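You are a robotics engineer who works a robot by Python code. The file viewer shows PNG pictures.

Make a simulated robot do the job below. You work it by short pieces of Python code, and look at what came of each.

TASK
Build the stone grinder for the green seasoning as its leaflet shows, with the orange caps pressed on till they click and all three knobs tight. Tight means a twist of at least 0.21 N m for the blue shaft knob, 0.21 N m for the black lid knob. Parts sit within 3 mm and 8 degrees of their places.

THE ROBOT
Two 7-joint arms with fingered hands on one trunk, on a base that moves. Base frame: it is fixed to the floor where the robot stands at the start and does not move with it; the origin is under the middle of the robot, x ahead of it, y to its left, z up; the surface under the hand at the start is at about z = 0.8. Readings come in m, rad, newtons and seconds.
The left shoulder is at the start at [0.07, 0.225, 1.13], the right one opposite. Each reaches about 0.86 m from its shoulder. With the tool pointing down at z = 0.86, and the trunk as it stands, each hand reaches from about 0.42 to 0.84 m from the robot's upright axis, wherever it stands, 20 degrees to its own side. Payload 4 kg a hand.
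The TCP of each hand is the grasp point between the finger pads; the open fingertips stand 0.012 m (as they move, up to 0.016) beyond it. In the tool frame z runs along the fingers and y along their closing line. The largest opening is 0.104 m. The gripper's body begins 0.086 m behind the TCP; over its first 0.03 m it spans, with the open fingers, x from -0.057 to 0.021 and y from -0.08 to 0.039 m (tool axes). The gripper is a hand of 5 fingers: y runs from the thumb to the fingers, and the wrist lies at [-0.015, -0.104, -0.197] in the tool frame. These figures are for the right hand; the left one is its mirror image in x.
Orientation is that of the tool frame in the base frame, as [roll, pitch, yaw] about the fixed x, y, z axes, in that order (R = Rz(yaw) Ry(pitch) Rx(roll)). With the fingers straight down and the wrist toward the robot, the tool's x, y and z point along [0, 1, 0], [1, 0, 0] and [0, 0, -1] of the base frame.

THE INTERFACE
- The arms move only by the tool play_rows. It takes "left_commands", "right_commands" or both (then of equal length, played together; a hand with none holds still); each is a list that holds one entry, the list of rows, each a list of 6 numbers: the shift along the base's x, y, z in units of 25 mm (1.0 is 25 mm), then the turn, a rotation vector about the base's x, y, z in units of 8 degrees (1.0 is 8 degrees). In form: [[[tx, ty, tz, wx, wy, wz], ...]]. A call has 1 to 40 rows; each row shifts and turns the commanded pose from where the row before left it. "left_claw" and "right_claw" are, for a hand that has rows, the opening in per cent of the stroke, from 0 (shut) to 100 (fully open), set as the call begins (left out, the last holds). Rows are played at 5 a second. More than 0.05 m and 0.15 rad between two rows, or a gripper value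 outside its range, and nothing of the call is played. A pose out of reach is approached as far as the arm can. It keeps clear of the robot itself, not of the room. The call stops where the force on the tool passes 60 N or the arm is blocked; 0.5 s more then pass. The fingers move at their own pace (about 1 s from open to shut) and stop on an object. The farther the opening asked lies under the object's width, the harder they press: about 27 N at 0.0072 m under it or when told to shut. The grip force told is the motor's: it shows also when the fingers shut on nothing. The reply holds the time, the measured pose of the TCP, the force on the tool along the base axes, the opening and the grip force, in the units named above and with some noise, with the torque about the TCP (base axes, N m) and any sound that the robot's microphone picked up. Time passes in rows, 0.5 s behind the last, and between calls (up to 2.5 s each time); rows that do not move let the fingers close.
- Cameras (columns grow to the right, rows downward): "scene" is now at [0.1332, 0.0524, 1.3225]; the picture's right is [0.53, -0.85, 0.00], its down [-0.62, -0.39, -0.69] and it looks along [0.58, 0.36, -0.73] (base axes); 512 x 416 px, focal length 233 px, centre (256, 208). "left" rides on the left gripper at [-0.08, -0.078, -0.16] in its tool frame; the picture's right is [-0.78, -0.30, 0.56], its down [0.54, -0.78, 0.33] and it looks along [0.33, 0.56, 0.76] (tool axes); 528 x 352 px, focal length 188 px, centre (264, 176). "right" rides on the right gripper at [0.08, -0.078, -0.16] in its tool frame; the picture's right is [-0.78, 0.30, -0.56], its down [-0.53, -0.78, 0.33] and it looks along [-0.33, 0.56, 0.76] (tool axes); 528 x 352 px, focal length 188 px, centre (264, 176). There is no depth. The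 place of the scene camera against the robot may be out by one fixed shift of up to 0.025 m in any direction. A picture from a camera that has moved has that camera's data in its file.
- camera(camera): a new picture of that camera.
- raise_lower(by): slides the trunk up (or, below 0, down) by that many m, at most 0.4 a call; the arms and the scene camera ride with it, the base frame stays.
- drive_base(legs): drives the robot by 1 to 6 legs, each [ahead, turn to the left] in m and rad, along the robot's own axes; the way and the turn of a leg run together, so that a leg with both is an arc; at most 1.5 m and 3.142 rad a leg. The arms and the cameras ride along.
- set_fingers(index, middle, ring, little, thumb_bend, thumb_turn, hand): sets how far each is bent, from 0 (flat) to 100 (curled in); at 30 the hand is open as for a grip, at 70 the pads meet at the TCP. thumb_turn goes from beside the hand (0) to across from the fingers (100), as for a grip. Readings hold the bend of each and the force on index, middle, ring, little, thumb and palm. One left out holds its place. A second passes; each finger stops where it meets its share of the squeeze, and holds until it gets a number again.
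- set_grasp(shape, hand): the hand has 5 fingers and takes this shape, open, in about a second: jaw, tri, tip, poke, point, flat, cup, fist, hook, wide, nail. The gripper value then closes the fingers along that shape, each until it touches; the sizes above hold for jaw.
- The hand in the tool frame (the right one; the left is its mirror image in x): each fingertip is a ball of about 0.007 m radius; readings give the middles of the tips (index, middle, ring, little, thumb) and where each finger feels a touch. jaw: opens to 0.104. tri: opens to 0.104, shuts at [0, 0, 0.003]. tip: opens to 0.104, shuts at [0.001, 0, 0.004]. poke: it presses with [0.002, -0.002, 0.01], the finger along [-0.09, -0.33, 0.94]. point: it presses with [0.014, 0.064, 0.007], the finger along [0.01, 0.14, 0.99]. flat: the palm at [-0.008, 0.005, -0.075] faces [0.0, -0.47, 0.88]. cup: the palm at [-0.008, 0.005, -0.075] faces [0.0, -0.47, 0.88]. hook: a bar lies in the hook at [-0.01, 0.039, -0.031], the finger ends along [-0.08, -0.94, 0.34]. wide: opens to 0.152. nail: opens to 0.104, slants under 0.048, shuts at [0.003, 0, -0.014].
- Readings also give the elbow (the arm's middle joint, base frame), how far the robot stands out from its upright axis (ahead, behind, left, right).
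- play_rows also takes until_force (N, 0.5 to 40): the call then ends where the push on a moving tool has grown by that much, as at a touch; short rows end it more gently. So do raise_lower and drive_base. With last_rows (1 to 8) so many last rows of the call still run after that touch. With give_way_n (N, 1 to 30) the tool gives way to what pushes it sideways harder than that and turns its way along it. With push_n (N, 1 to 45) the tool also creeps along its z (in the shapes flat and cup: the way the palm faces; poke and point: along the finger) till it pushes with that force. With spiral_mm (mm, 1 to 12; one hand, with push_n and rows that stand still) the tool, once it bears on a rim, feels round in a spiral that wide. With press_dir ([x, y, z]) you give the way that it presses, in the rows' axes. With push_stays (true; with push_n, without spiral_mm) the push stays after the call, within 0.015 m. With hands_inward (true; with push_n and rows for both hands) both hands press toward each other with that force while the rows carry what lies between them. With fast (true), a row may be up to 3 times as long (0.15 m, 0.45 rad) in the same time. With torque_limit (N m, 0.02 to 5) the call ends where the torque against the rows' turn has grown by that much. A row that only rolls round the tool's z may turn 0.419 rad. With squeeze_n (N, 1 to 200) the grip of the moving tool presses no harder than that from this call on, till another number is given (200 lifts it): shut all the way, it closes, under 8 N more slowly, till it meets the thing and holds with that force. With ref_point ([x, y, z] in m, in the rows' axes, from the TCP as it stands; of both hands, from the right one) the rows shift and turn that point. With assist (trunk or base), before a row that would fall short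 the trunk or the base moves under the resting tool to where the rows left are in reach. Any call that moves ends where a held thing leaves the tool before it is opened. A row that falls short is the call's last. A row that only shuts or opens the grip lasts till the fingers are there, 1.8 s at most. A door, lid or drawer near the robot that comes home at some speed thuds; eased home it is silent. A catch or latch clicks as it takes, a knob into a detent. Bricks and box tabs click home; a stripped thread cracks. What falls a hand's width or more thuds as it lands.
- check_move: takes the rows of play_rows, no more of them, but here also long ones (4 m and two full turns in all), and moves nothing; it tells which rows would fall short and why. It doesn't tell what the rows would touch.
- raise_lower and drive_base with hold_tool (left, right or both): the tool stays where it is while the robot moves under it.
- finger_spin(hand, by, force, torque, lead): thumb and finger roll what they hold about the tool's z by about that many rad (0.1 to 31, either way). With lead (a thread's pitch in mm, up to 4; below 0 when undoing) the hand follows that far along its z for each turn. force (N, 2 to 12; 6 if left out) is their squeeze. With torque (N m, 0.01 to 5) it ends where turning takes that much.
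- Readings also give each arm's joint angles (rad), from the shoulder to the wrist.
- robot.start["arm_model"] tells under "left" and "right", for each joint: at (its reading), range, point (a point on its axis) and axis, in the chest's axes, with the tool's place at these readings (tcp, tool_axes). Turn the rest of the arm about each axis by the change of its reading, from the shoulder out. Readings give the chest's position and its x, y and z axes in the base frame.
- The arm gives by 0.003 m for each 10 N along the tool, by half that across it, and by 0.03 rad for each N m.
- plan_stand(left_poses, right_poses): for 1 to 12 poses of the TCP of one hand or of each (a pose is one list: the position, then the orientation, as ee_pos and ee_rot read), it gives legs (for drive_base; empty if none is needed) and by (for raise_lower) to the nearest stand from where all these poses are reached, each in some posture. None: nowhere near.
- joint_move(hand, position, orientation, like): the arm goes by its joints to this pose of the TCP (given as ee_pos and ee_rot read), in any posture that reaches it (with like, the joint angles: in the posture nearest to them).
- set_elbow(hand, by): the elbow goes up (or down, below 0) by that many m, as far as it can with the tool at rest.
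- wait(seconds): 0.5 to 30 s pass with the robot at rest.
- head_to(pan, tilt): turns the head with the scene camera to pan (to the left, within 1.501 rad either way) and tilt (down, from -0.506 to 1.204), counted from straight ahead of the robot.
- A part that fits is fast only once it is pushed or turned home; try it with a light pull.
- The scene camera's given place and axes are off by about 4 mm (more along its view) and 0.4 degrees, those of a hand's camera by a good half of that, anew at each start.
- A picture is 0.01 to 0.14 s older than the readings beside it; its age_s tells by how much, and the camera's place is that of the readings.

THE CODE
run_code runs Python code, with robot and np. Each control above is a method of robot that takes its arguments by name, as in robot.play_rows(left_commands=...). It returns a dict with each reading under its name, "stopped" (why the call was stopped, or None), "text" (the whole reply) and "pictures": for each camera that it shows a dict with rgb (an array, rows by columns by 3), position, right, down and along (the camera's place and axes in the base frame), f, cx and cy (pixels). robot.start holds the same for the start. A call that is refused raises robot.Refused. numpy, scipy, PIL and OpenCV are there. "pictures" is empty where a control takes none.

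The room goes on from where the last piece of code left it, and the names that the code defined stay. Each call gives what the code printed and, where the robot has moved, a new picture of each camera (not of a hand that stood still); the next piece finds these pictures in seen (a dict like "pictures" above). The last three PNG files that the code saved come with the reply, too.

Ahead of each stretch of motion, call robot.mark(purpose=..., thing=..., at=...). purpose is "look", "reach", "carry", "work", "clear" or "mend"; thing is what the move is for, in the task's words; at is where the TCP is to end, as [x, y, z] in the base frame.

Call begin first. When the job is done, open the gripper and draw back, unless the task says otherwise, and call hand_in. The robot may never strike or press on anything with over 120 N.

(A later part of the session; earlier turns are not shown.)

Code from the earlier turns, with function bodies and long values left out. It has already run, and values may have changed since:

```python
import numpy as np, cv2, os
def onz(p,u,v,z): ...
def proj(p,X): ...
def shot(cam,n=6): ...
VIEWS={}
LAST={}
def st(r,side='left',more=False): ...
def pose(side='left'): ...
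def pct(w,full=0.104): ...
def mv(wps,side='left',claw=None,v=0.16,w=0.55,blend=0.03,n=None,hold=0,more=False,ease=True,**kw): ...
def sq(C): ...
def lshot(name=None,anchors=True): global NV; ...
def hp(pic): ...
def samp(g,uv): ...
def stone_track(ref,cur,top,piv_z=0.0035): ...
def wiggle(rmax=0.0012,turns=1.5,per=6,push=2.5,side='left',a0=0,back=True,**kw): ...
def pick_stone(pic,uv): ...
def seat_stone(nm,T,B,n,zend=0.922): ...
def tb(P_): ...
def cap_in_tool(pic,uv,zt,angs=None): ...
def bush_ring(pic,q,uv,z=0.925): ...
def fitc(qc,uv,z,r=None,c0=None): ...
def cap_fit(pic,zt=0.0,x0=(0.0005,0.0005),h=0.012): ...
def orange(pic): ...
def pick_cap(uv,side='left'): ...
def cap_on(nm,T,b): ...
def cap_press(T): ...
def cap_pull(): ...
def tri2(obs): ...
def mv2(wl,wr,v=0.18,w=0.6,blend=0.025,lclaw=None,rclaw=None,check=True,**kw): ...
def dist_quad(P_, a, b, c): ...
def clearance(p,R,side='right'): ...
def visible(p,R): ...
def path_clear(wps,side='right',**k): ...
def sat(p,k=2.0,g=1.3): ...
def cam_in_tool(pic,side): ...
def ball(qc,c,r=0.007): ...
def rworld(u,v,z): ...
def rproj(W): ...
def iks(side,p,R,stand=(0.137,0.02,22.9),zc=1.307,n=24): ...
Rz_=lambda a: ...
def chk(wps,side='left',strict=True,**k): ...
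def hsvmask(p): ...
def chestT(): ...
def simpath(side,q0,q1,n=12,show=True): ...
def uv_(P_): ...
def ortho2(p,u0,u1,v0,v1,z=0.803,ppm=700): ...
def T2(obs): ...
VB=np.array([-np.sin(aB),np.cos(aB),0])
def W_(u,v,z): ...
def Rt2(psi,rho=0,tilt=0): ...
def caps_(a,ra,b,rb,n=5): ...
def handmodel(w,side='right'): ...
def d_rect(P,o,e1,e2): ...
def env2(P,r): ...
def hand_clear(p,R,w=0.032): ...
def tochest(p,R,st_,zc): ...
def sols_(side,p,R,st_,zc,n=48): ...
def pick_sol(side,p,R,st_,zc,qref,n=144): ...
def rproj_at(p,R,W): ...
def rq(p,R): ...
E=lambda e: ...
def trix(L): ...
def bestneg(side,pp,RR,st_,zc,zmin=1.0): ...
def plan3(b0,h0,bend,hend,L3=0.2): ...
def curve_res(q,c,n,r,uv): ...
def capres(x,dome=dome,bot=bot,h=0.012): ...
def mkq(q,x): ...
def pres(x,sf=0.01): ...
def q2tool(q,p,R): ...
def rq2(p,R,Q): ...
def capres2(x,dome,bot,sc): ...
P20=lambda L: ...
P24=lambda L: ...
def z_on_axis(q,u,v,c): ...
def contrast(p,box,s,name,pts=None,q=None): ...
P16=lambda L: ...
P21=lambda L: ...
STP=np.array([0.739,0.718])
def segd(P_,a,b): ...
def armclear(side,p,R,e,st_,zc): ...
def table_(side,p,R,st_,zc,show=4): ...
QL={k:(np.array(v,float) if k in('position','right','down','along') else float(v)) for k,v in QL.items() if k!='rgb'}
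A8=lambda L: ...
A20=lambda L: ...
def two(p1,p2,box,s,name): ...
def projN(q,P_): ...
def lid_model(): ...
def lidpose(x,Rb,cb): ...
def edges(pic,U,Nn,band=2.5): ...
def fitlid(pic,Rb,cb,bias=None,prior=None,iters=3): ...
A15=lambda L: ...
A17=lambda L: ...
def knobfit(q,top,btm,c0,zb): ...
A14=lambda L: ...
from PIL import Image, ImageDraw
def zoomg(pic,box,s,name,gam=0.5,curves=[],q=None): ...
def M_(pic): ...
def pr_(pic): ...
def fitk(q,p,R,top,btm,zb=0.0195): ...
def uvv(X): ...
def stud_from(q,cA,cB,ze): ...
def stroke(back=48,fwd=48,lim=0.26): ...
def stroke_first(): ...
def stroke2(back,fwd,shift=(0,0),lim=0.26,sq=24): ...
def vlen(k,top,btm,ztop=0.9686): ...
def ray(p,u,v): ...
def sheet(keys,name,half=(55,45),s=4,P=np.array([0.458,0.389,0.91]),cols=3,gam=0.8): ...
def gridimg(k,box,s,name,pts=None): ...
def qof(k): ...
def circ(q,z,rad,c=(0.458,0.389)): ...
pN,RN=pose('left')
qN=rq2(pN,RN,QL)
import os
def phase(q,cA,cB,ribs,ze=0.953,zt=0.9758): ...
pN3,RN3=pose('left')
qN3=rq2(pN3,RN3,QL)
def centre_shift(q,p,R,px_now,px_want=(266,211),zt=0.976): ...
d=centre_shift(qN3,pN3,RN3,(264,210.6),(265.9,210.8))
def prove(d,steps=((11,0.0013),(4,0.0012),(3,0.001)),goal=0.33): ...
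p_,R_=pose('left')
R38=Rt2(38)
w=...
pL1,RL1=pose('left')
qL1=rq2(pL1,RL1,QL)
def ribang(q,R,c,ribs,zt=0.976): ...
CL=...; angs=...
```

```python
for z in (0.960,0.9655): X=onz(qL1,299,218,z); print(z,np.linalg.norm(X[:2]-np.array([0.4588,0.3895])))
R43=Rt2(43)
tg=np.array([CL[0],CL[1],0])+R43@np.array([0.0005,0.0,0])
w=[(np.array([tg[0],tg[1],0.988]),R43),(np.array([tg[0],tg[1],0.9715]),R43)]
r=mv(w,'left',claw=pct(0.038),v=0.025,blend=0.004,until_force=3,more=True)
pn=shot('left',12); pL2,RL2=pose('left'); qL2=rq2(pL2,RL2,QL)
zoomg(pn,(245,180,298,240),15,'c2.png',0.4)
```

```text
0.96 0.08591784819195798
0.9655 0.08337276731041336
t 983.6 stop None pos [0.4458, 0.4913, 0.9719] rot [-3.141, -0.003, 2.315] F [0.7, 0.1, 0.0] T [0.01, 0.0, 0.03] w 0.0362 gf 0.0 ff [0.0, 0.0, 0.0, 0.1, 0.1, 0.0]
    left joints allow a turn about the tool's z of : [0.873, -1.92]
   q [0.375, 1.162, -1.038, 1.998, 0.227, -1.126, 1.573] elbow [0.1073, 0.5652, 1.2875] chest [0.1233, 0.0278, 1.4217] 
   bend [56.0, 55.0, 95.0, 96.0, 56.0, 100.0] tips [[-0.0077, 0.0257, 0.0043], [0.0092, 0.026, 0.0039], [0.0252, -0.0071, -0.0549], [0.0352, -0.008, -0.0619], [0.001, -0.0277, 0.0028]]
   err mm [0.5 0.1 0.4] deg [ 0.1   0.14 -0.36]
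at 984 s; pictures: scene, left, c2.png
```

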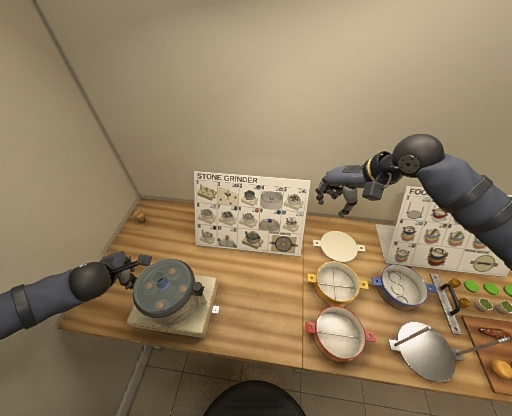

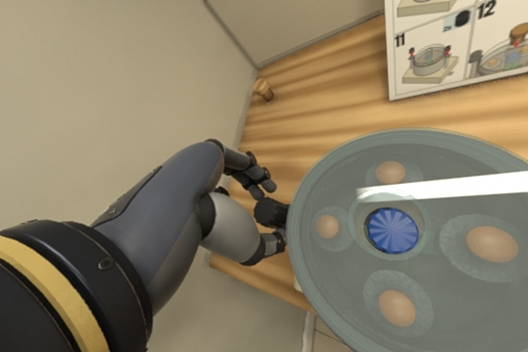

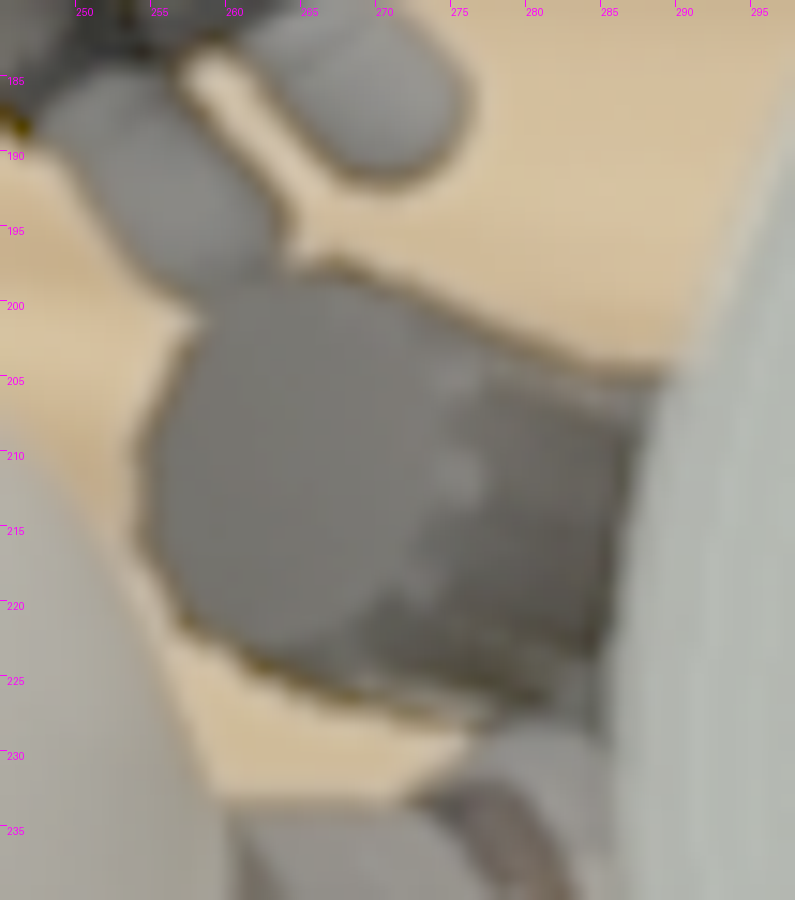

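```python
robot.mark(purpose='work',thing='black lid knob (left post): retighten',at=[0.4458,0.4913,0.971])
d=centre_shift(qL2,pL2,RL2,(265.3,211.2),(265.8,211.0)); print(d)
def prove2(d,steps,goal=0.33):
    r=robot.play_rows(left_commands=[[[d[0]/0.025,d[1]/0.025,0,0,0,0]]+[[0,0,0,0,0,0]]*4],left_claw=0,squeeze_n=25); st(r,'left')
    t=r['left_touch']; pics=[shot('left',4)]; log=[r['left_ft_torque'][2]]
    if not (t[0] is None or t[1] is None or t[4] is None):
        for m,sx in steps:
            p_,R_=pose('left'); dd=R_@np.array([sx,0,0])
            r=robot.play_rows(left_commands=[[[dd[0]/0.025/m,dd[1]/0.025/m,0,0,0,-0.25]]*m],torque_limit=max(0.1,0.42-max(0,log[-1]))); st(r,'left')
            p3,R3=pose('left'); Ft=R3.T@np.array(r['left_force']); th=r['left_fingertips'][4]
            print('  ->',r['stopped'], r.get('heard'),'psi',round(np.degrees(np.arctan2(R3[1,1],R3[0,1])),1),'F tool',np.round(Ft,1),'thumb',th)
            pics.append(shot('left',4)); log.append(r['left_ft_torque'][2])
            if r['stopped'] or log[-1]>=goal or log[-1]<log[-2]-0.06 or abs(th[0])>0.0045: break
    r=robot.play_rows(left_commands=[[[0,0,0,0,0,0]]*2],left_claw=pct(0.040)); st(r,'left',True)
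    pics.append(shot('left',8))
    ims=[]
    for pc in pics:
        zoomg(pc,(250,192,298,230),9,'t.png',0.35); ims.append(Image.open('t.png').copy())
    W,H=ims[0].size; im=Image.new('RGB',(3*W,2*H))
    for i,a in enumerate(ims): im.paste(a,((i%3)*W,(i//3)*H))
    im.save('c1.png'); print(log); os.remove('t.png')
    return r
r=prove2(d,((9,0.0007),(4,0.0008),(3,0.0008),(3,0.0006)))
```

```text
[-0.0003  0.0005  0.    ]
t 985.5 stop None pos [0.4457, 0.4916, 0.9718] rot [3.14, -0.001, 2.315] F [1.7, -2.1, -0.2] T [0.04, -0.01, -0.06] w 0.0197 gf 20.3 ff [6.9, 10.5, 0.0, 0.1, 10.2, 0.0]
    left_mean force : [0.57, -0.9, 0.16]
    left_touch : [[-0.0041, 0.0117, 0.0025], [0.0082, 0.0138, 0.0042], None, None, [0.0, -0.0126, 0.0022]]
    right_mean force : [-0.19, -0.17, -0.16]
    left joints allow a turn about the tool's z of : [0.873, -1.92]
t 987.8 stop None pos [0.4417, 0.4919, 0.973] rot [3.136, -0.003, 2.005] F [0.6, 0.1, 0.1] T [0.08, -0.03, 0.05] w 0.0174 gf 24.8 ff [10.2, 16.1, 0.1, 0.0, 14.2, 0.1]
    left_touch : [[-0.0069, 0.0125, 0.0036], [0.0064, 0.0131, 0.0047], None, None, [-0.0071, -0.0097, 0.0022]]
    left joints allow a turn about the tool's z of : [0.524, -2.094]
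  -> None None psi 24.9 F tool [-0.2  0.6 -0.1] thumb [-0.008, -0.0121, 0.0008]
t 989.0 stop None pos [0.4442, 0.4933, 0.9724] rot [3.136, -0.003, 2.005] F [-0.5, -0.8, 0.3] T [0.04, -0.01, -0.02] w 0.0412 gf 0.1 ff [0.1, 0.1, 0.0, 0.0, 0.0, 0.0]
    left_mean force : [-0.64, -1.0, 0.66]
    right_mean force : [0.29, 0.0, -0.3]
    left joints allow a turn about the tool's z of : [0.524, -2.094]
   q [0.38, 1.253, -1.073, 1.979, 0.267, -0.833, 1.335] elbow [0.0913, 0.5745, 1.3147] chest [0.1237, 0.0287, 1.4216] 
   bend [54.0, 54.0, 95.0, 96.0, 54.0, 100.0] tips [[-0.0095, 0.0267, 0.0031], [0.0089, 0.0267, 0.004], [0.0244, -0.0068, -0.0565], [0.0367, -0.0085, -0.062], [0.0003, -0.0284, 0.0028]]
[-0.06, 0.05]
at 989 s; pictures: scene, left, c1.png
```

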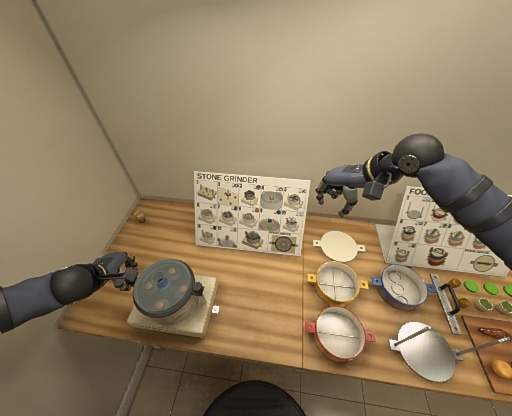

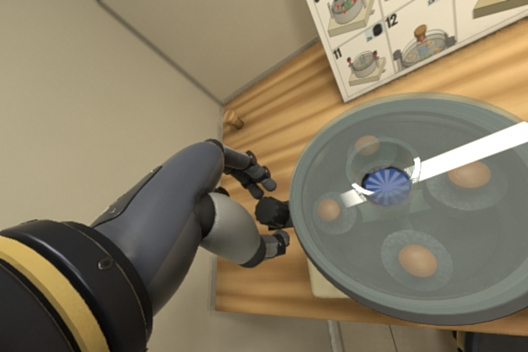

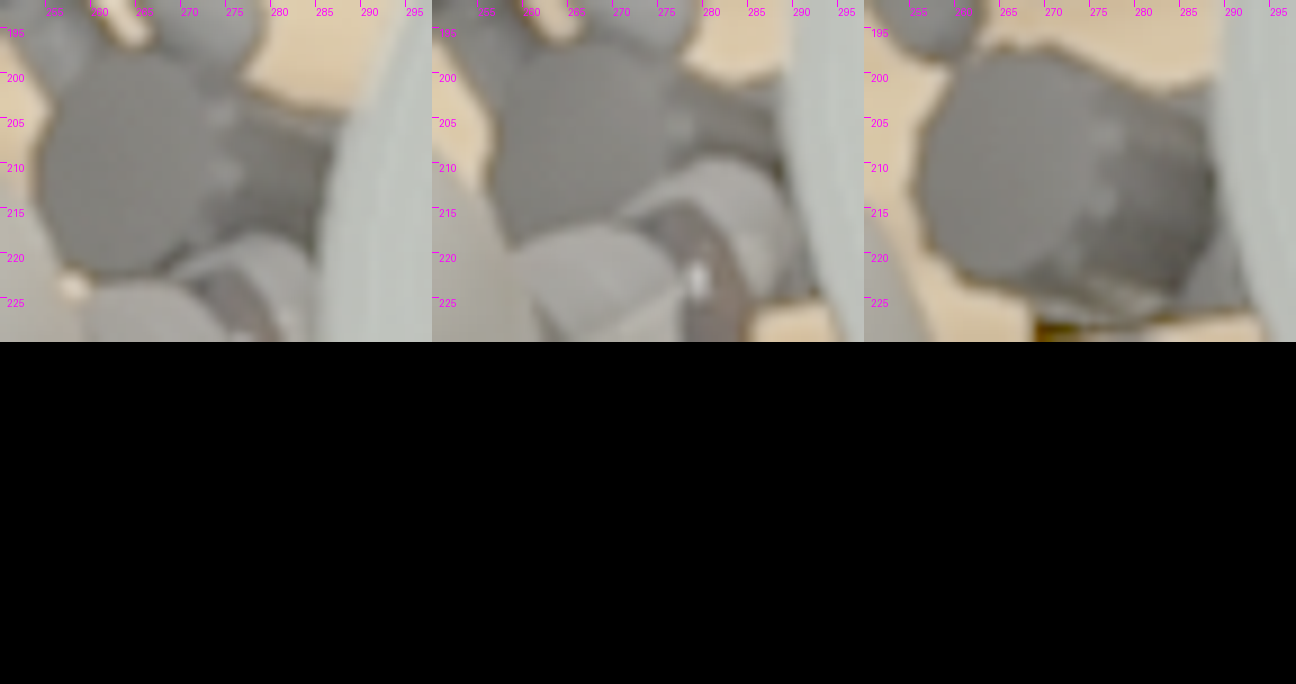

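```python
pL3,RL3=pose('left'); qL3=rq2(pL3,RL3,QL)
d=centre_shift(qL3,pL3,RL3,(266.7,210.3),(265.5,211.1)); print(d,RL3.T@d)
r=robot.play_rows(left_commands=[[[d[0]/0.025,d[1]/0.025,-0.03,0,0,0]]]); st(r,'left')
def prove3(steps,goal=0.3):
    r=robot.play_rows(left_commands=[[[0,0,0,0,0,0]]*5],left_claw=0,squeeze_n=26); st(r,'left')
    t=r['left_touch']; pics=[shot('left',4)]; log=[r['left_ft_torque'][2]]
    if not (t[0] is None or t[1] is None or t[4] is None):
        for m in steps:
            r=robot.play_rows(left_commands=[[[0,0,0,0,0,-0.25]]*m]); st(r,'left')
            p3,R3=pose('left'); Ft=R3.T@np.array(r['left_force']); th=r['left_fingertips'][4]
            print('  ->',r['stopped'], r.get('heard'),'psi',round(np.degrees(np.arctan2(R3[1,1],R3[0,1])),1),'F tool',np.round(Ft,1),'thumb',th)
            pics.append(shot('left',4)); log.append(r['left_ft_torque'][2])
            if r['stopped'] or log[-1]>=goal or log[-1]<log[-2]-0.06 or abs(th[0])>0.005: break
    r=robot.play_rows(left_commands=[[[0,0,0,0,0,0]]*2],left_claw=pct(0.040)); st(r,'left',True)
    pics.append(shot('left',8))
    ims=[]
    for pc in pics:
        zoomg(pc,(250,192,298,230),9,'t.png',0.35); ims.append(Image.open('t.png').copy())
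    W,H=ims[0].size; im=Image.new('RGB',(3*W,2*H))
    for i,a in enumerate(ims): im.paste(a,((i%3)*W,(i//3)*H))
    im.save('c1.png'); print(log); os.remove('t.png')
    return r
r=prove3((6,3,2))
```

```text
[ 0.0007 -0.0014  0.    ] [-0.0015  0.0001 -0.    ]
t 989.5 stop None pos [0.4434, 0.4912, 0.9707] rot [3.136, -0.003, 2.005] F [-0.7, -0.8, -0.7] T [-0.02, 0.0, 0.02] w 0.0412 gf 0.1 ff [0.0, 0.0, 0.0, 0.1, 0.1, 0.1]
    left joints allow a turn about the tool's z of : [0.524, -2.094]
t 992.5 stop None pos [0.4446, 0.4918, 0.9711] rot [3.135, -0.003, 2.005] F [0.4, -1.0, -0.2] T [0.05, -0.08, -0.02] w 0.0163 gf 25.7 ff [11.0, 10.3, 0.0, 0.0, 15.9, 0.0]
    left_mean force : [0.24, 0.05, 0.05]
    left_touch : [[-0.0077, 0.011, 0.0041], [0.0089, 0.0126, 0.0038], None, None, [0.0005, -0.0136, 0.0027]]
    right_mean force : [-0.14, 0.0, 0.07]
    left joints allow a turn about the tool's z of : [0.524, -2.094]
t 994.1 stop None pos [0.4435, 0.4905, 0.9714] rot [3.133, -0.001, 1.8] F [-0.8, 3.2, -2.0] T [-0.02, -0.08, 0.14] w 0.0161 gf 26.3 ff [13.9, 16.5, 0.1, 0.0, 25.3, 0.0]
    left_touch : [[-0.0069, 0.0116, 0.0037], [0.0074, 0.0127, 0.0051], None, None, [-0.0015, -0.013, 0.0024]]
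    left joints allow a turn about the tool's z of : [0.349, -2.443]
  -> None None psi 13.1 F tool [ 3.3 -0.1  2. ] thumb [-0.0019, -0.0167, 0.0014]
t 995.0 stop None pos [0.4438, 0.4905, 0.9711] rot [3.138, -0.007, 1.702] F [-2.5, 0.8, -0.2] T [0.04, -0.07, 0.15] w 0.016 gf 25.7 ff [10.8, 16.4, 0.1, 0.1, 15.9, 0.0]
    left_touch : [[-0.0067, 0.012, 0.0035], [0.0084, 0.0118, 0.0042], None, None, [-0.0039, -0.0133, 0.0011]]
    left joints allow a turn about the tool's z of : [0.175, -2.443]
  -> None None psi 7.5 F tool [ 1.1 -2.4  0.2] thumb [-0.0037, -0.0168, 0.0016]
t 995.8 stop None pos [0.4435, 0.4914, 0.9718] rot [3.134, 0.0, 1.629] F [-6.4, -0.4, 4.1] T [-0.05, 0.12, 0.03] w 0.0161 gf 26.0 ff [9.4, 15.6, 0.1, 0.0, 4.6, 0.0]
    left_touch : [[-0.0074, 0.0108, 0.0037], [0.0086, 0.0117, 0.0046], None, None, [0.0012, -0.013, 0.001]]
    left joints allow a turn about the tool's z of : [0.175, -2.618]
  -> None None psi 3.3 F tool [-0.  -6.4 -4.1] thumb [-0.0045, -0.0142, 0.0022]
t 998.9 stop None pos [0.4436, 0.4907, 0.9717] rot [3.136, -0.001, 1.626] F [-0.1, 0.0, -0.3] T [-0.02, -0.04, 0.02] w 0.0387 gf 0.0 ff [0.1, 0.0, 0.1, 0.1, 0.1, 0.1]
    left_mean force : [-0.21, -0.33, -0.5]
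    right_mean force : [0.11, 0.09, 0.06]
    left joints allow a turn about the tool's z of : [0.175, -2.618]
   q [0.468, 1.319, -1.171, 1.902, 0.497, -0.494, 0.874] elbow [0.0893, 0.583, 1.3346] chest [0.1232, 0.0287, 1.421] 
   bend [54.0, 54.0, 95.0, 96.0, 56.0, 100.0] tips [[-0.0084, 0.0265, 0.0037], [0.0086, 0.0269, 0.0052], [0.0252, -0.0073, -0.0561], [0.0366, -0.0083, -0.0618], [0.0001, -0.0276, 0.0027]]
[-0.02, 0.14, 0.15, 0.03]
at 999 s; pictures: scene, left, c1.png
```

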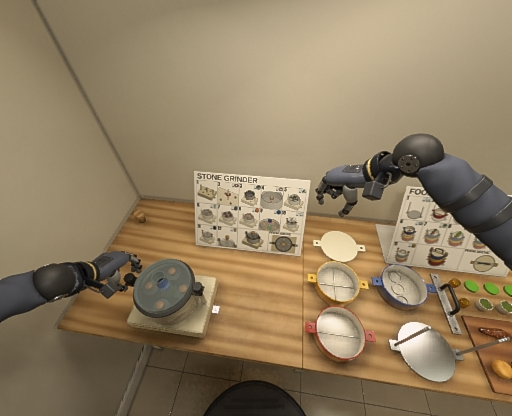

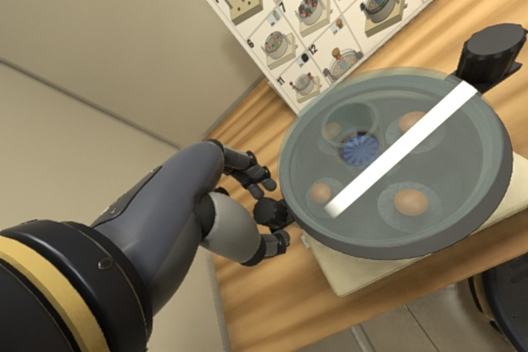

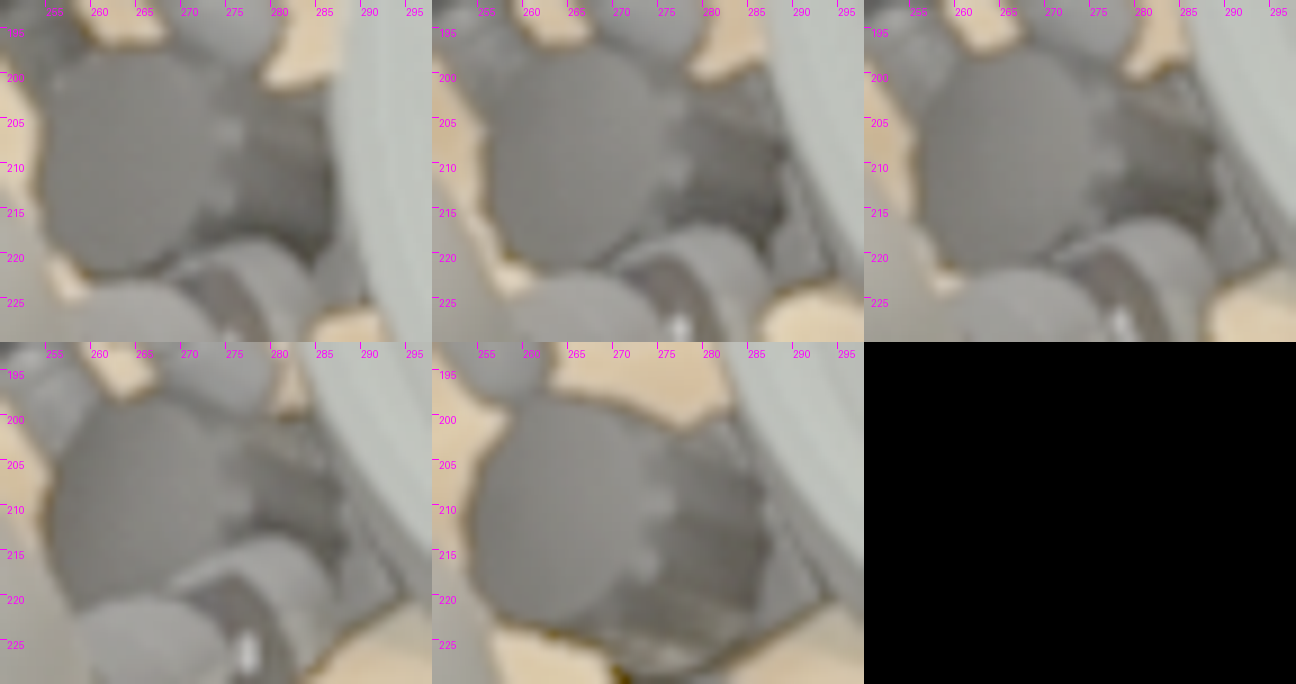

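```python
print(STP, uv_(np.r_[STP[:2],0.8]))
pSt=np.array([0.739,0.718,0.845])
for hd in (16.3,5,-5,-12,-20):
    for zc in (1.42,1.34,1.28,1.22):
        row=[]
        for psi in (15,33,48):
            t=table_('left',pSt,Rt2(psi),(0.127,0.029,hd),zc,show=1)
            row.append((psi,t[0][0],t[0][2],float(t[0][4]),t[0][1][3],t[0][1][5]) if t else (psi,None))
        print(hd,zc,row)
print(robot.plan_stand(left_poses=[[0.739,0.718,0.845,np.pi,0,np.radians(33+90)],[0.739,0.718,0.92,np.pi,0,np.radians(33+90)]])['text'])
```

```text
[0.739 0.718] [0.834 0.605]
16.3 1.42 [(15, None), (33, None), (48, None)]
16.3 1.34 [(15, None), (33, None), (48, None)]
16.3 1.28 [(15, None), (33, None), (48, None)]
16.3 1.22 [(15, None), (33, None), (48, None)]
5 1.42 [(15, None), (33, None), (48, None)]
5 1.34 [(15, None), (33, None), (48, None)]
5 1.28 [(15, None), (33, None), (48, None)]
5 1.22 [(15, None), (33, None), (48, None)]
-5 1.42 [(15, None), (33, None), (48, None)]
-5 1.34 [(15, None), (33, None), (48, None)]
-5 1.28 [(15, None), (33, None), (48, None)]
Traceback (most recent call last):
  File "code341", line 8, in <module>
    t=table_('left',pSt,Rt2(psi),(0.127,0.029,hd),zc,show=1)
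  File "code238", line 14, in table_
    a,b=armclear(side,p,R,s[2],st_,zc)
        ~~~~~~~~^^^^^^^^^^^^^^^^^^^^^^
  File "code238", line 8, in armclear
    pts=[postL,PT['postR']]+list(circ(PT['shaft'][:2],0.085,0.97,12))
                                 ~~~~^^^^^^^^^^^^^^^^^^^^^^^^^^^^^^^
  File "code325", line 17, in circ
    def circ(q,z,rad,c=(0.458,0.389)): return [proj(q,np.array([c[0]+rad*np.cos(t),c[1]+rad*np.sin(t),z])) for t in np.linspace(0,2*np.pi,90)]
                                                                ~^^^
TypeError: 'int' object is not subscriptable
at 999 s; pictures: none, as the robot has not moved
```

```python
def circ(c,r,z,n=12):
    return np.array([[c[0]+r*np.cos(t),c[1]+r*np.sin(t),z] for t in np.linspace(0,2*np.pi,n,endpoint=False)])
import dis
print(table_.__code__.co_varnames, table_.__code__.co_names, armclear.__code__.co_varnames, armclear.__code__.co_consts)
for hd in (0,-5,-12,-20):
    for zc in (1.34,1.28,1.22,1.15):
        row=[]
        for psi in (15,33,48):
            t=table_('left',pSt,Rt2(psi),(0.127,0.029,hd),zc,show=1)
            row.append((psi,t[0][0],t[0][2],float(t[0][3]),float(t[0][4]),t[0][1][3],t[0][1][5]) if t else (psi,None))
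        print(hd,zc,row)
print(robot.plan_stand(left_poses=[[0.739,0.718,0.845,np.pi,0,np.radians(33+90)],[0.739,0.718,0.92,np.pi,0,np.radians(33+90)]])['text'])
```

```text
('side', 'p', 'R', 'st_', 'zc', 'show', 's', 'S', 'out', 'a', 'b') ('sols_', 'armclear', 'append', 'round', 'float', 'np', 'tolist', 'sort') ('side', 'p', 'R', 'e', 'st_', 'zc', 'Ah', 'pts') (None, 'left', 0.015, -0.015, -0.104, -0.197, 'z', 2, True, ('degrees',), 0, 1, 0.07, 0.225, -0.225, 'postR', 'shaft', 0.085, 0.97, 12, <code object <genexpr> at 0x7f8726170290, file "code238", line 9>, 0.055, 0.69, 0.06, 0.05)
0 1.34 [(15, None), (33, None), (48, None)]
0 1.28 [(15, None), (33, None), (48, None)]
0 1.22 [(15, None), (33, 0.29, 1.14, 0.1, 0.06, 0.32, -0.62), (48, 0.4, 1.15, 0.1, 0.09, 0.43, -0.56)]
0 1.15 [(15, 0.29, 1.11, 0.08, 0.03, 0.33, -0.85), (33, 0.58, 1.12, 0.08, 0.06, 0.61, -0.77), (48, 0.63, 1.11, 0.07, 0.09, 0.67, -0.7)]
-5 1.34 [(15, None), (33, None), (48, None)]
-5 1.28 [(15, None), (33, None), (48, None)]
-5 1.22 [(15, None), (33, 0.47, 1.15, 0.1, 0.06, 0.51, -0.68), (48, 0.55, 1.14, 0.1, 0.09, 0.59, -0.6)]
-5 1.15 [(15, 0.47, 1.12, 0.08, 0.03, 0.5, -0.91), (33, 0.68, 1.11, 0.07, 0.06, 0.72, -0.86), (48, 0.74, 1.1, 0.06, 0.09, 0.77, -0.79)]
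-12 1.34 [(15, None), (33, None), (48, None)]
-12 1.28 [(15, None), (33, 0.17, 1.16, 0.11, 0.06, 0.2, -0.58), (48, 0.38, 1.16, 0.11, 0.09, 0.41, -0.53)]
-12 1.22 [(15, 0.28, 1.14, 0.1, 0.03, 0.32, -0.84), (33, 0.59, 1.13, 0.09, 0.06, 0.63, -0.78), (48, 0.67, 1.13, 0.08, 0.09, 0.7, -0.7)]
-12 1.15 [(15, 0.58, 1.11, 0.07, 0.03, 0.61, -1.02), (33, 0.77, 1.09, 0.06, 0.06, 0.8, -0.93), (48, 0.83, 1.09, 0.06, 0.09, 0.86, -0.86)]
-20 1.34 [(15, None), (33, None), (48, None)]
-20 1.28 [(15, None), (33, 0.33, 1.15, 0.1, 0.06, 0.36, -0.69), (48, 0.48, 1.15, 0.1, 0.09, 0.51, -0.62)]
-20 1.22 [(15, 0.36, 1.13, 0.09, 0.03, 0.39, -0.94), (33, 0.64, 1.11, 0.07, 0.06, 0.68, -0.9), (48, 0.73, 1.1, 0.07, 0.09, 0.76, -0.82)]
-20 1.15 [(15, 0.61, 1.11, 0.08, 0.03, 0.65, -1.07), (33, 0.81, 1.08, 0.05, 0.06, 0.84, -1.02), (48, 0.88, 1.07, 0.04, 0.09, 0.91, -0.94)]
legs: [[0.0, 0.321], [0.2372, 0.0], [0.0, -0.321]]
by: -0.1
at 999 s; pictures: scene
```

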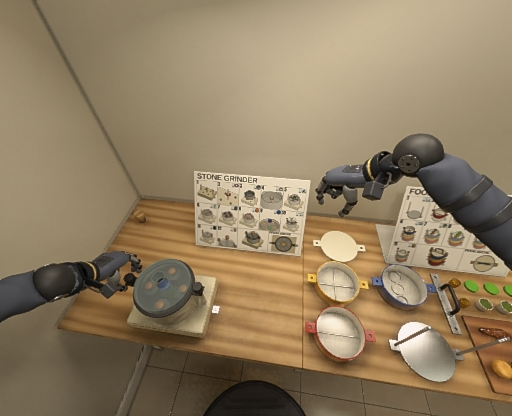

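```python
pl=shot('left',8); pL4,RL4=pose('left'); qL4=rq2(pL4,RL4,QL)
ps=shot('scene',6)
kL=[k for k in VIEWS if k.startswith('L')][-1]; print(kL,VIEWS[kL]['p']['position'])
gridimg(kL,(170,0,300,280),4,'c1.png')
zoomg(ps,(100,160,175,240),11,'c2.png',0.9)
```

```text
L81 [0.4331 0.3803 1.1561]
at 999 s; pictures: c1.png, c2.png
```

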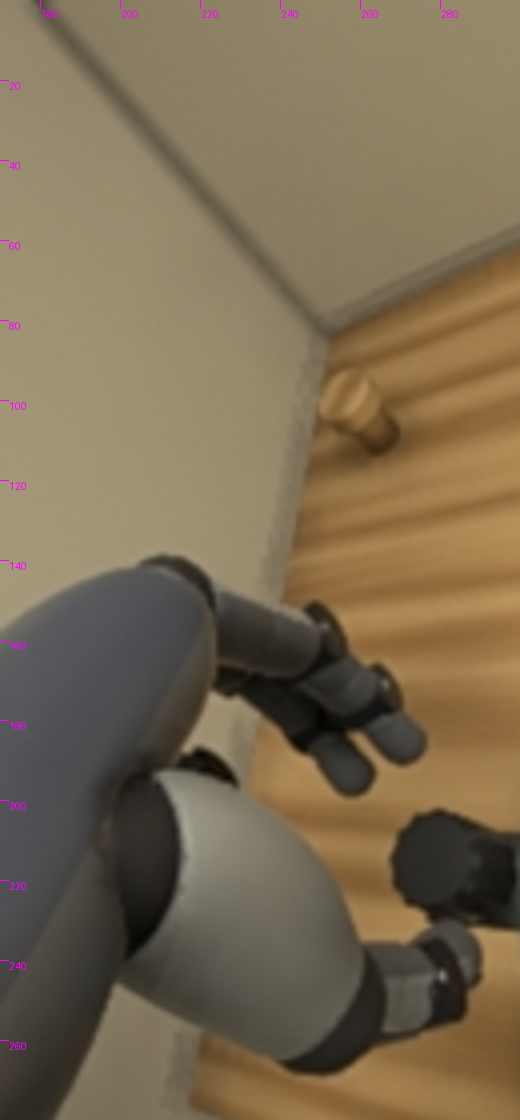

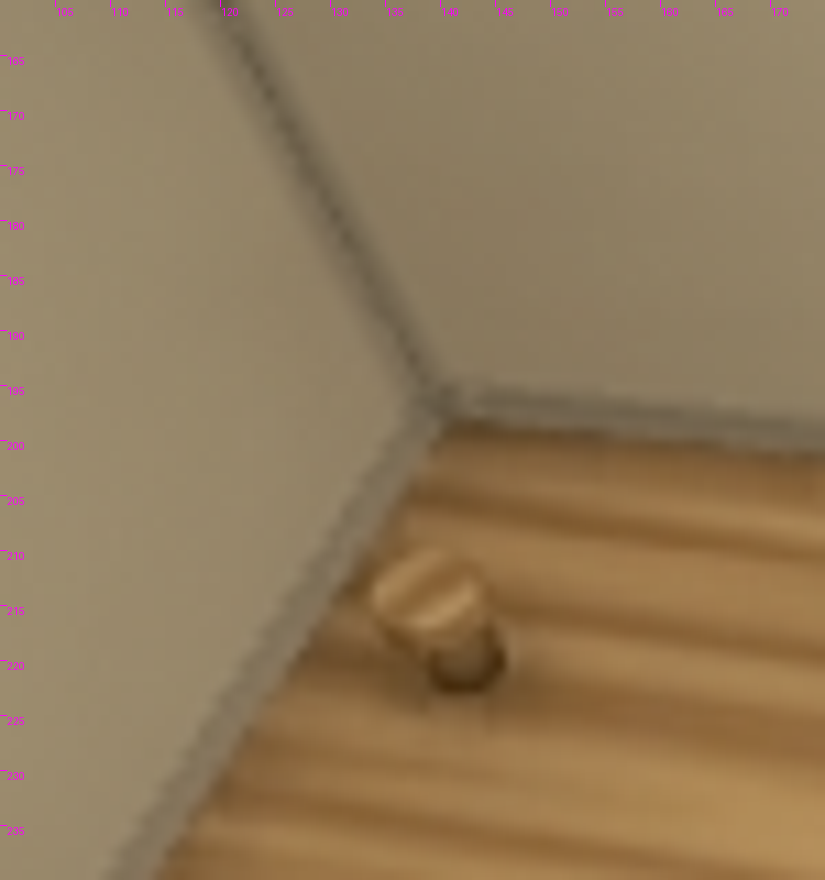

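```python
for uv in [(252,84),(241,150),(217.5,275)]: print('edge L',np.round(uvv(onz(qL1,uv[0],uv[1],0.8)),3))
for uv in [(140.5,198.5),(114,239)]: print('edge S',np.round(uvv(onz(ps,uv[0],uv[1],0.8)),3))
def az(q,uv):
    o,d=ray(q,*uv); return o[:2],d[:2]/np.linalg.norm(d[:2])
for a,b in [((182,0),(120,160)),((245,75),(137,191))]:
    o1,d1=az(qL1,a); o2,d2=az(ps,b)
    s=np.linalg.solve(np.c_[d1,-d2],o2-o1); print('corner',np.round(uvv(o1+s[0]*d1),3),np.degrees(np.arccos(d1@d2)))
print('stopper top L',onz(qL1,257.7,100,0.849),' S',onz(ps,138.7,213.6,0.849))
print('stopper foot L',onz(qL1,264.5,108.5,0.80),' S',onz(ps,142.3,219.7,0.80))
```

```text
edge L [0.964 0.681]
edge L [0.718 0.675]
edge L [0.39  0.676]
edge S [0.957 0.69 ]
edge S [0.722 0.691]
corner [0.866 0.602] 6.984771248046181
corner [0.886 0.62 ] 6.665178349871446
stopper top L [0.735  0.7102 0.849 ]  S [0.7338 0.7287 0.849 ]
stopper foot L [0.7459 0.7252 0.8   ]  S [0.7381 0.7347 0.8   ]
at 999 s; pictures: none, as the robot has not moved
```

```python
from scipy.spatial.transform import Rotation as Rot
def Rlean(psi,lean=10):
    R=Rt2(psi); 
    # lean about the pinch line so that the hand's body moves to the right (away from the wall)
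    for s in (1,-1):
        R2=R@Rot.from_rotvec([0,np.radians(lean*s),0]).as_matrix()
        if (R2@np.array([0,0,-1.]))@np.asarray(VB)<0: return R2
RS_=Rlean(36); print(RS_, RS_@np.array([0,0,-0.1]))
def vext(R):
    pts=np.array([[0.057,0.039,-0.09],[0.05,0.04,-0.055],[0.017,0.042,0.003],[0.02,0.06,-0.03],[0.058,0.0,-0.12],[0.02,0.045,-0.09]])
    return np.round((pts@R.T)@np.asarray(VB),3)
print(vext(Rt2(36)),vext(RS_))
def show(side,p,R,hd,zc):
    t=table_(side,np.array(p),R,(0.127,0.029,hd),zc,show=1)
    return (t[0][0],t[0][1],t[0][2],float(t[0][3]),float(t[0][4])) if t else None
for hd in (-10,-14):
    for zc in (1.27,1.24): print('pick',hd,zc,show('left',pSt,RS_,hd,zc))
for hd in (16.3,2,-12): print('via',hd,show('left',(0.61,0.58,1.10),RS_,hd,1.42),'\n   right',show('right',(0.689,-0.013,1.175),Rt2(61),hd,1.42))
for psi in (-60,-40,-20,0,20):
    for zc in (1.42,1.36):
        print('place',psi,zc,show('left',(0.458,0.389,1.02),Rlean(psi),-12,zc),show('left',(0.458,0.389,1.075),Rlean(psi),-12,zc) is not None)
print(LAST['right_joint angles'], [ (j['range']) for j in robot.start['arm_model']['left']['joints']] if 'joints' in robot.start['arm_model']['left'] else robot.start['arm_model']['left'].keys())
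```

```text
[[-0.5789  0.809  -0.1021]
 [ 0.7967  0.5878  0.1405]
 [ 0.1736  0.     -0.9848]] [ 0.0102 -0.014   0.0985]
[0.069 0.063 0.035 0.046 0.051 0.039] [0.054 0.054 0.035 0.041 0.032 0.025]
pick -10 1.27 (0.42, [1.18, 0.66, 2.13, 0.46, -1.53, -0.5, -0.56], 1.16, 0.11, 0.1)
pick -10 1.24 (0.58, [1.2, 0.58, 1.9, 0.61, -1.24, -0.62, -0.67], 1.14, 0.09, 0.1)
pick -14 1.27 (0.5, [1.11, 0.69, 2.01, 0.53, -1.25, -0.56, -0.67], 1.15, 0.1, 0.1)
pick -14 1.24 (0.63, [1.16, 0.64, 1.88, 0.67, -1.12, -0.65, -0.74], 1.13, 0.09, 0.1)
via 16.3 (0.87, [1.39, 0.98, -1.69, 1.54, 0.79, -1.1, 1.13], 1.38, 0.28, 0.1) 
   right (0.6, [1.72, 1.04, -1.91, 1.92, 1.49, -0.71, 0.13], 1.44, 0.54, 0.84)
via 2 (0.78, [0.43, 1.29, -0.6, 1.74, 0.65, -1.23, 1.0], 1.33, 0.28, 0.1) 
   right (0.83, [1.54, 0.66, -1.67, 1.68, 1.54, -0.81, -0.01], 1.41, 0.54, 0.84)
via -12 (0.66, [1.23, 1.78, -1.69, 1.85, 0.75, -0.96, 1.26], 1.43, 0.28, 0.11) 
   right (0.69, [1.45, 0.29, -1.54, 1.41, 1.57, -0.91, -0.19], 1.38, 0.54, 0.84)
place -60 1.42 (0.38, [-0.57, 0.25, 0.86, 2.14, 1.2, -1.54, -1.35], 1.15, 0.18, 0.23) True
place -60 1.36 (0.26, [-0.49, 0.28, 0.98, 2.25, 1.26, -1.74, -1.23], 1.08, 0.16, 0.23) True
place -40 1.42 (0.27, [-0.27, -0.1, 1.08, 2.24, 0.85, -1.74, -1.33], 1.1, 0.17, 0.26) True
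place -40 1.36 (0.15, [-0.35, 0.07, 1.06, 2.36, 1.0, -1.78, -1.08], 1.05, 0.15, 0.26) False
place -20 1.42 (0.18, [-0.32, -0.19, 1.03, 2.33, 0.68, -1.53, -1.05], 1.11, 0.18, 0.29) False
place -20 1.36 None False
place 0 1.42 None False
place 0 1.36 None False
place 20 1.42 None False
place 20 1.36 None False
[0.817, 0.894, -0.74, 1.897, 1.22, -1.241, -0.04] dict_keys(['at', 'range', 'point', 'axis', 'slides', 'tcp', 'tool_axes'])
at 999 s; pictures: none, as the robot has not moved
```

```python
def showall(side,p,R,hd,zc,n=40,neg=True):
    t=table_(side,np.array(p),R,(0.127,0.029,hd),zc,show=n)
    t2=[x for x in t if (x[1][2]<0.3 and x[1][5]<0)] if neg else t
    return (t2[0][0],t2[0][1],t2[0][2],float(t2[0][3]),float(t2[0][4])) if t2 else None
for hd,zc in ((-2,1.20),(-2,1.23),(-5,1.22),(-5,1.25),(-8,1.25)):
    for psi in (36,46):
        print('pick',hd,zc,psi,showall('left',pSt,Rlean(psi),hd,zc,200))
for hd in (-2,-5,-8):
    for psi in (-70,-50,-30,-10,10):
        print('place',hd,psi,showall('left',(0.458,0.389,1.018),Rlean(psi),hd,1.43,200),showall('left',(0.458,0.389,1.065),Rlean(psi),hd,1.43,200) is not None)
print(robot.start['arm_model']['left']['range'])
```

```text
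pick -2 1.2 36 (0.55, [0.87, 0.67, 0.25, 0.59, 0.04, -0.96, -0.02], 1.05, 0.02, 0.1)
pick -2 1.2 46 (0.5, [0.92, 0.65, 0.22, 0.53, -0.11, -0.98, 0.21], 1.06, 0.03, 0.11)
pick -2 1.23 36 (0.42, [0.89, 0.67, 0.2, 0.46, 0.06, -0.85, -0.01], 1.08, 0.05, 0.1)
pick -2 1.23 46 (0.34, [0.96, 0.63, 0.28, 0.37, -0.21, -0.86, 0.22], 1.1, 0.06, 0.11)
pick -5 1.22 36 (0.56, [0.78, 0.72, 0.28, 0.59, 0.09, -0.93, -0.01], 1.06, 0.03, 0.1)
pick -5 1.22 46 (0.51, [0.83, 0.7, 0.25, 0.54, -0.06, -0.95, 0.23], 1.07, 0.04, 0.11)
pick -5 1.25 36 (0.41, [0.82, 0.72, 0.22, 0.44, 0.12, -0.81, -0.0], 1.1, 0.06, 0.1)
pick -5 1.25 46 (0.33, [0.89, 0.69, 0.29, 0.37, -0.15, -0.82, 0.23], 1.11, 0.07, 0.11)
pick -8 1.25 36 (0.49, [0.71, 0.77, 0.28, 0.53, 0.16, -0.84, -0.0], 1.09, 0.05, 0.1)
pick -8 1.25 46 (0.44, [0.77, 0.76, 0.24, 0.47, -0.0, -0.87, 0.25], 1.09, 0.06, 0.11)
place -2 -70 (0.48, [0.33, 1.66, -1.2, 2.03, 2.25, -0.28, -1.66], 1.44, 0.19, 0.09) True
place -2 -50 (0.37, [0.63, 1.68, -1.55, 2.14, 0.65, -0.12, 0.16], 1.44, 0.19, 0.08) True
place -2 -30 (0.28, [0.74, 1.66, -1.7, 2.24, -0.1, -0.42, 1.15], 1.44, 0.19, 0.08) True
place -2 -10 (0.2, [-0.75, 0.65, 0.29, 2.31, 0.42, -0.96, 0.13], 1.23, 0.19, 0.18) False
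place -2 10 (0.16, [-0.58, 0.3, 0.29, 2.35, 0.12, -1.22, 0.19], 1.16, 0.19, 0.28) False
place -5 -70 (0.47, [0.62, 1.72, -1.54, 2.04, 2.39, -0.26, -1.81], 1.45, 0.19, 0.09) True
place -5 -50 (0.36, [1.32, 1.78, -2.21, 2.15, 1.02, -0.16, -0.28], 1.43, 0.19, 0.09) True
place -5 -30 (0.26, [0.85, 1.72, -1.86, 2.25, -0.22, -0.41, 1.27], 1.45, 0.19, 0.09) True
place -5 -10 (0.19, [0.92, 1.66, -1.95, 2.33, -0.18, -0.77, 1.5], 1.43, 0.19, 0.09) False
place -5 10 (0.14, [-0.72, 0.52, 0.26, 2.37, 0.12, -1.15, 0.48], 1.2, 0.19, 0.21) False
place -8 -70 (0.46, [1.21, 1.81, -2.09, 2.05, 2.22, -0.32, -1.69], 1.44, 0.19, 0.09) True
place -8 -50 (0.36, [1.24, 1.85, -2.18, 2.16, 0.96, -0.11, -0.22], 1.44, 0.19, 0.09) True
place -8 -30 (0.26, [1.3, 1.84, -2.29, 2.26, -0.12, -0.37, 1.09], 1.44, 0.19, 0.09) True
place -8 -10 (0.18, [0.95, 1.72, -2.03, 2.34, -0.25, -0.76, 1.58], 1.44, 0.19, 0.1) False
place -8 10 (0.13, [-0.85, 0.62, 0.29, 2.38, 0.1, -1.1, 0.65], 1.24, 0.19, 0.18) False
[[-1.15192, 2.96706], [-0.40143, 2.56563], [-2.56563, 2.56563], [0.03491, 2.51327], [-2.86234, 2.86234], [-2.00713, 2.00713], [-3.00197, 3.00197]]
at 999 s; pictures: none, as the robot has not moved
```

```python
RS_=Rlean(38)
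robot.mark(purpose='reach',thing='wooden stopper',at=[0.739,0.718,0.845])
p_,R_=pose('left')
w=[(np.array([p_[0],p_[1],1.02]),R_),(np.array([0.51,0.52,1.075]),Rt2(20)),(np.array([0.62,0.59,1.10]),RS_)]
chk(w,'left',v=0.16,blend=0.03)
r=mv(w,'left',claw=pct(0.058),v=0.16,blend=0.03,more=True)
print(r['left_elbow'],uv_(np.array(r['left_elbow'])))
r=robot.drive_base(legs=[[0,-np.radians(29)]],hold_tool='both'); st(r,'left',True); st(r,'right',True)
print(r['stopped'],r['robot x, y, heading'],uv_(np.array(r['left_elbow'])))
```

```text
11 rows; every row is in reach
t 1001.6 stop None pos [0.6206, 0.5891, 1.0993] rot [-3.135, -0.178, 2.225] F [-0.1, 0.9, -0.2] T [0.04, -0.01, 0.0] w 0.0565 gf 0.2 ff [0.1, 0.0, 0.0, 0.0, 0.0, 0.0]
    left joints allow a turn about the tool's z of : [1.745, -1.745]
   q [0.977, 0.88, -1.051, 1.452, 0.602, -1.272, 0.881] elbow [0.2432, 0.55, 1.3066] chest [0.1228, 0.0287, 1.4213] 
   bend [47.0, 47.0, 95.0, 96.0, 48.0, 100.0] tips [[-0.0085, 0.0358, 0.0029], [0.0088, 0.0364, 0.0056], [0.0252, -0.0073, -0.0561], [0.0366, -0.0083, -0.0618], [-0.0005, -0.0369, 0.0028]]
   err mm [ 0.6 -0.9 -0.7] deg [-0.07  0.42 -0.45]
[0.2432, 0.55, 1.3066] [0.319 0.51 ]
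t 1006.6 stop None pos [0.6179, 0.5927, 1.0987] rot [-3.141, -0.176, 2.235] F [-0.6, 0.2, 0.0] T [-0.03, -0.01, -0.01] w 0.0565 gf 0.0 ff [0.0, 0.0, 0.1, 0.0, 0.1, 0.0]
   q [0.586, 1.777, -1.155, 1.784, 0.81, -0.866, 1.365] elbow [0.2879, 0.5545, 1.4626] chest [0.1233, 0.0281, 1.4193] 
   bend [47.0, 47.0, 95.0, 96.0, 48.0, 100.0] tips [[-0.0085, 0.0358, 0.0029], [0.0088, 0.0364, 0.0056], [0.0252, -0.0073, -0.0561], [0.0366, -0.0083, -0.0618], [-0.0005, -0.0369, 0.0028]]
t 1006.6 stop None pos [0.6891, -0.0117, 1.1736] rot [-3.135, -0.004, 2.653] F [0.1, -0.5, -0.5] T [0.01, -0.02, 0.01] w 0.042 gf 0.1 ff [0.0, 0.0, 0.0, 0.0, 0.1, 0.0]
   q [1.098, 0.147, -0.99, 1.367, 1.176, -1.299, -0.318] elbow [0.4264, -0.3006, 1.2777] chest [0.1233, 0.0281, 1.4193] 
   bend [53.0, 93.0, 95.0, 96.0, 52.0, 100.0] tips [[-0.0007, 0.0288, 0.0041], [-0.0092, -0.0041, -0.0461], [-0.0255, -0.0074, -0.0554], [-0.0372, -0.0081, -0.0618], [-0.0005, -0.0295, 0.0032]]
None [0.1217, 0.0274, -0.216] [0.364 0.508]
at 1007 s; pictures: scene, left
```

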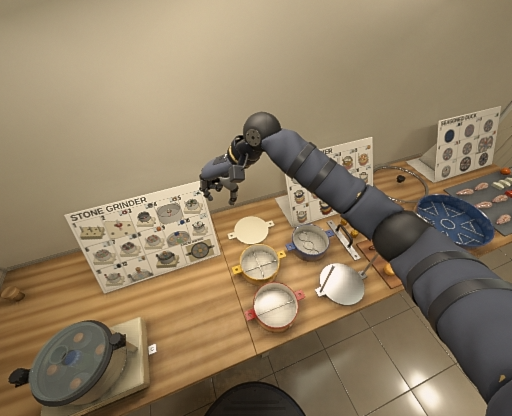

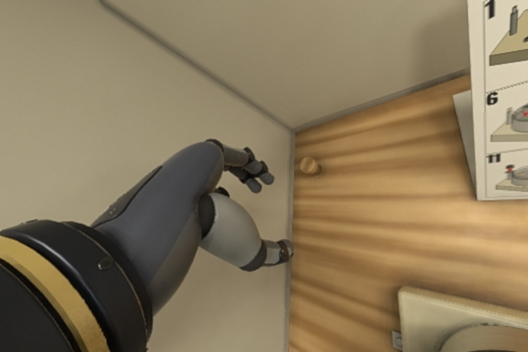

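```python
pa=shot('left',8); pV1,RV1=pose('left'); qV1=rq2(pV1,RV1,QL)
r=robot.raise_lower(by=-0.16); st(r,'left',True); st(r,'right')
print(r['stopped'])
pb=shot('left',8); pV2,RV2=pose('left'); qV2=rq2(pV2,RV2,QL)
c=proj(qV2,np.array([0.739,0.718,0.83])); print(c)
zoomg(pa,(280,140,340,190),14,'c1.png',0.9)
zoomg(pb,(int(c[0])-35,int(c[1])-30,int(c[0])+35,int(c[1])+30),13,'c2.png',0.9)
```

```text
t 1009.2 stop None pos [0.6168, 0.5925, 0.9398] rot [-3.141, -0.174, 2.235] F [0.8, 0.3, 0.5] T [-0.03, -0.01, 0.02] w 0.0565 gf 0.0 ff [0.0, 0.0, 0.0, 0.0, 0.0, 0.0]
   q [0.6, 1.773, -1.168, 1.782, 0.806, -0.867, 1.365] elbow [0.2882, 0.5567, 1.3003] chest [0.1239, 0.0281, 1.2606] 
   bend [47.0, 47.0, 95.0, 96.0, 48.0, 100.0] tips [[-0.0085, 0.0358, 0.0029], [0.0088, 0.0364, 0.0056], [0.0252, -0.0073, -0.0561], [0.0366, -0.0083, -0.0618], [-0.0005, -0.0369, 0.0028]]
t 1009.2 stop None pos [0.6891, -0.0112, 1.0147] rot [-3.137, -0.004, 2.653] F [0.2, -0.4, 0.2] T [0.02, -0.04, -0.02] w 0.042 gf 0.1 ff [0.0, 0.1, 0.1, 0.0, 0.0, 0.0]
None
[269.9201 145.4372]
at 1009 s; pictures: scene, right, left, c1.png, c2.png
```

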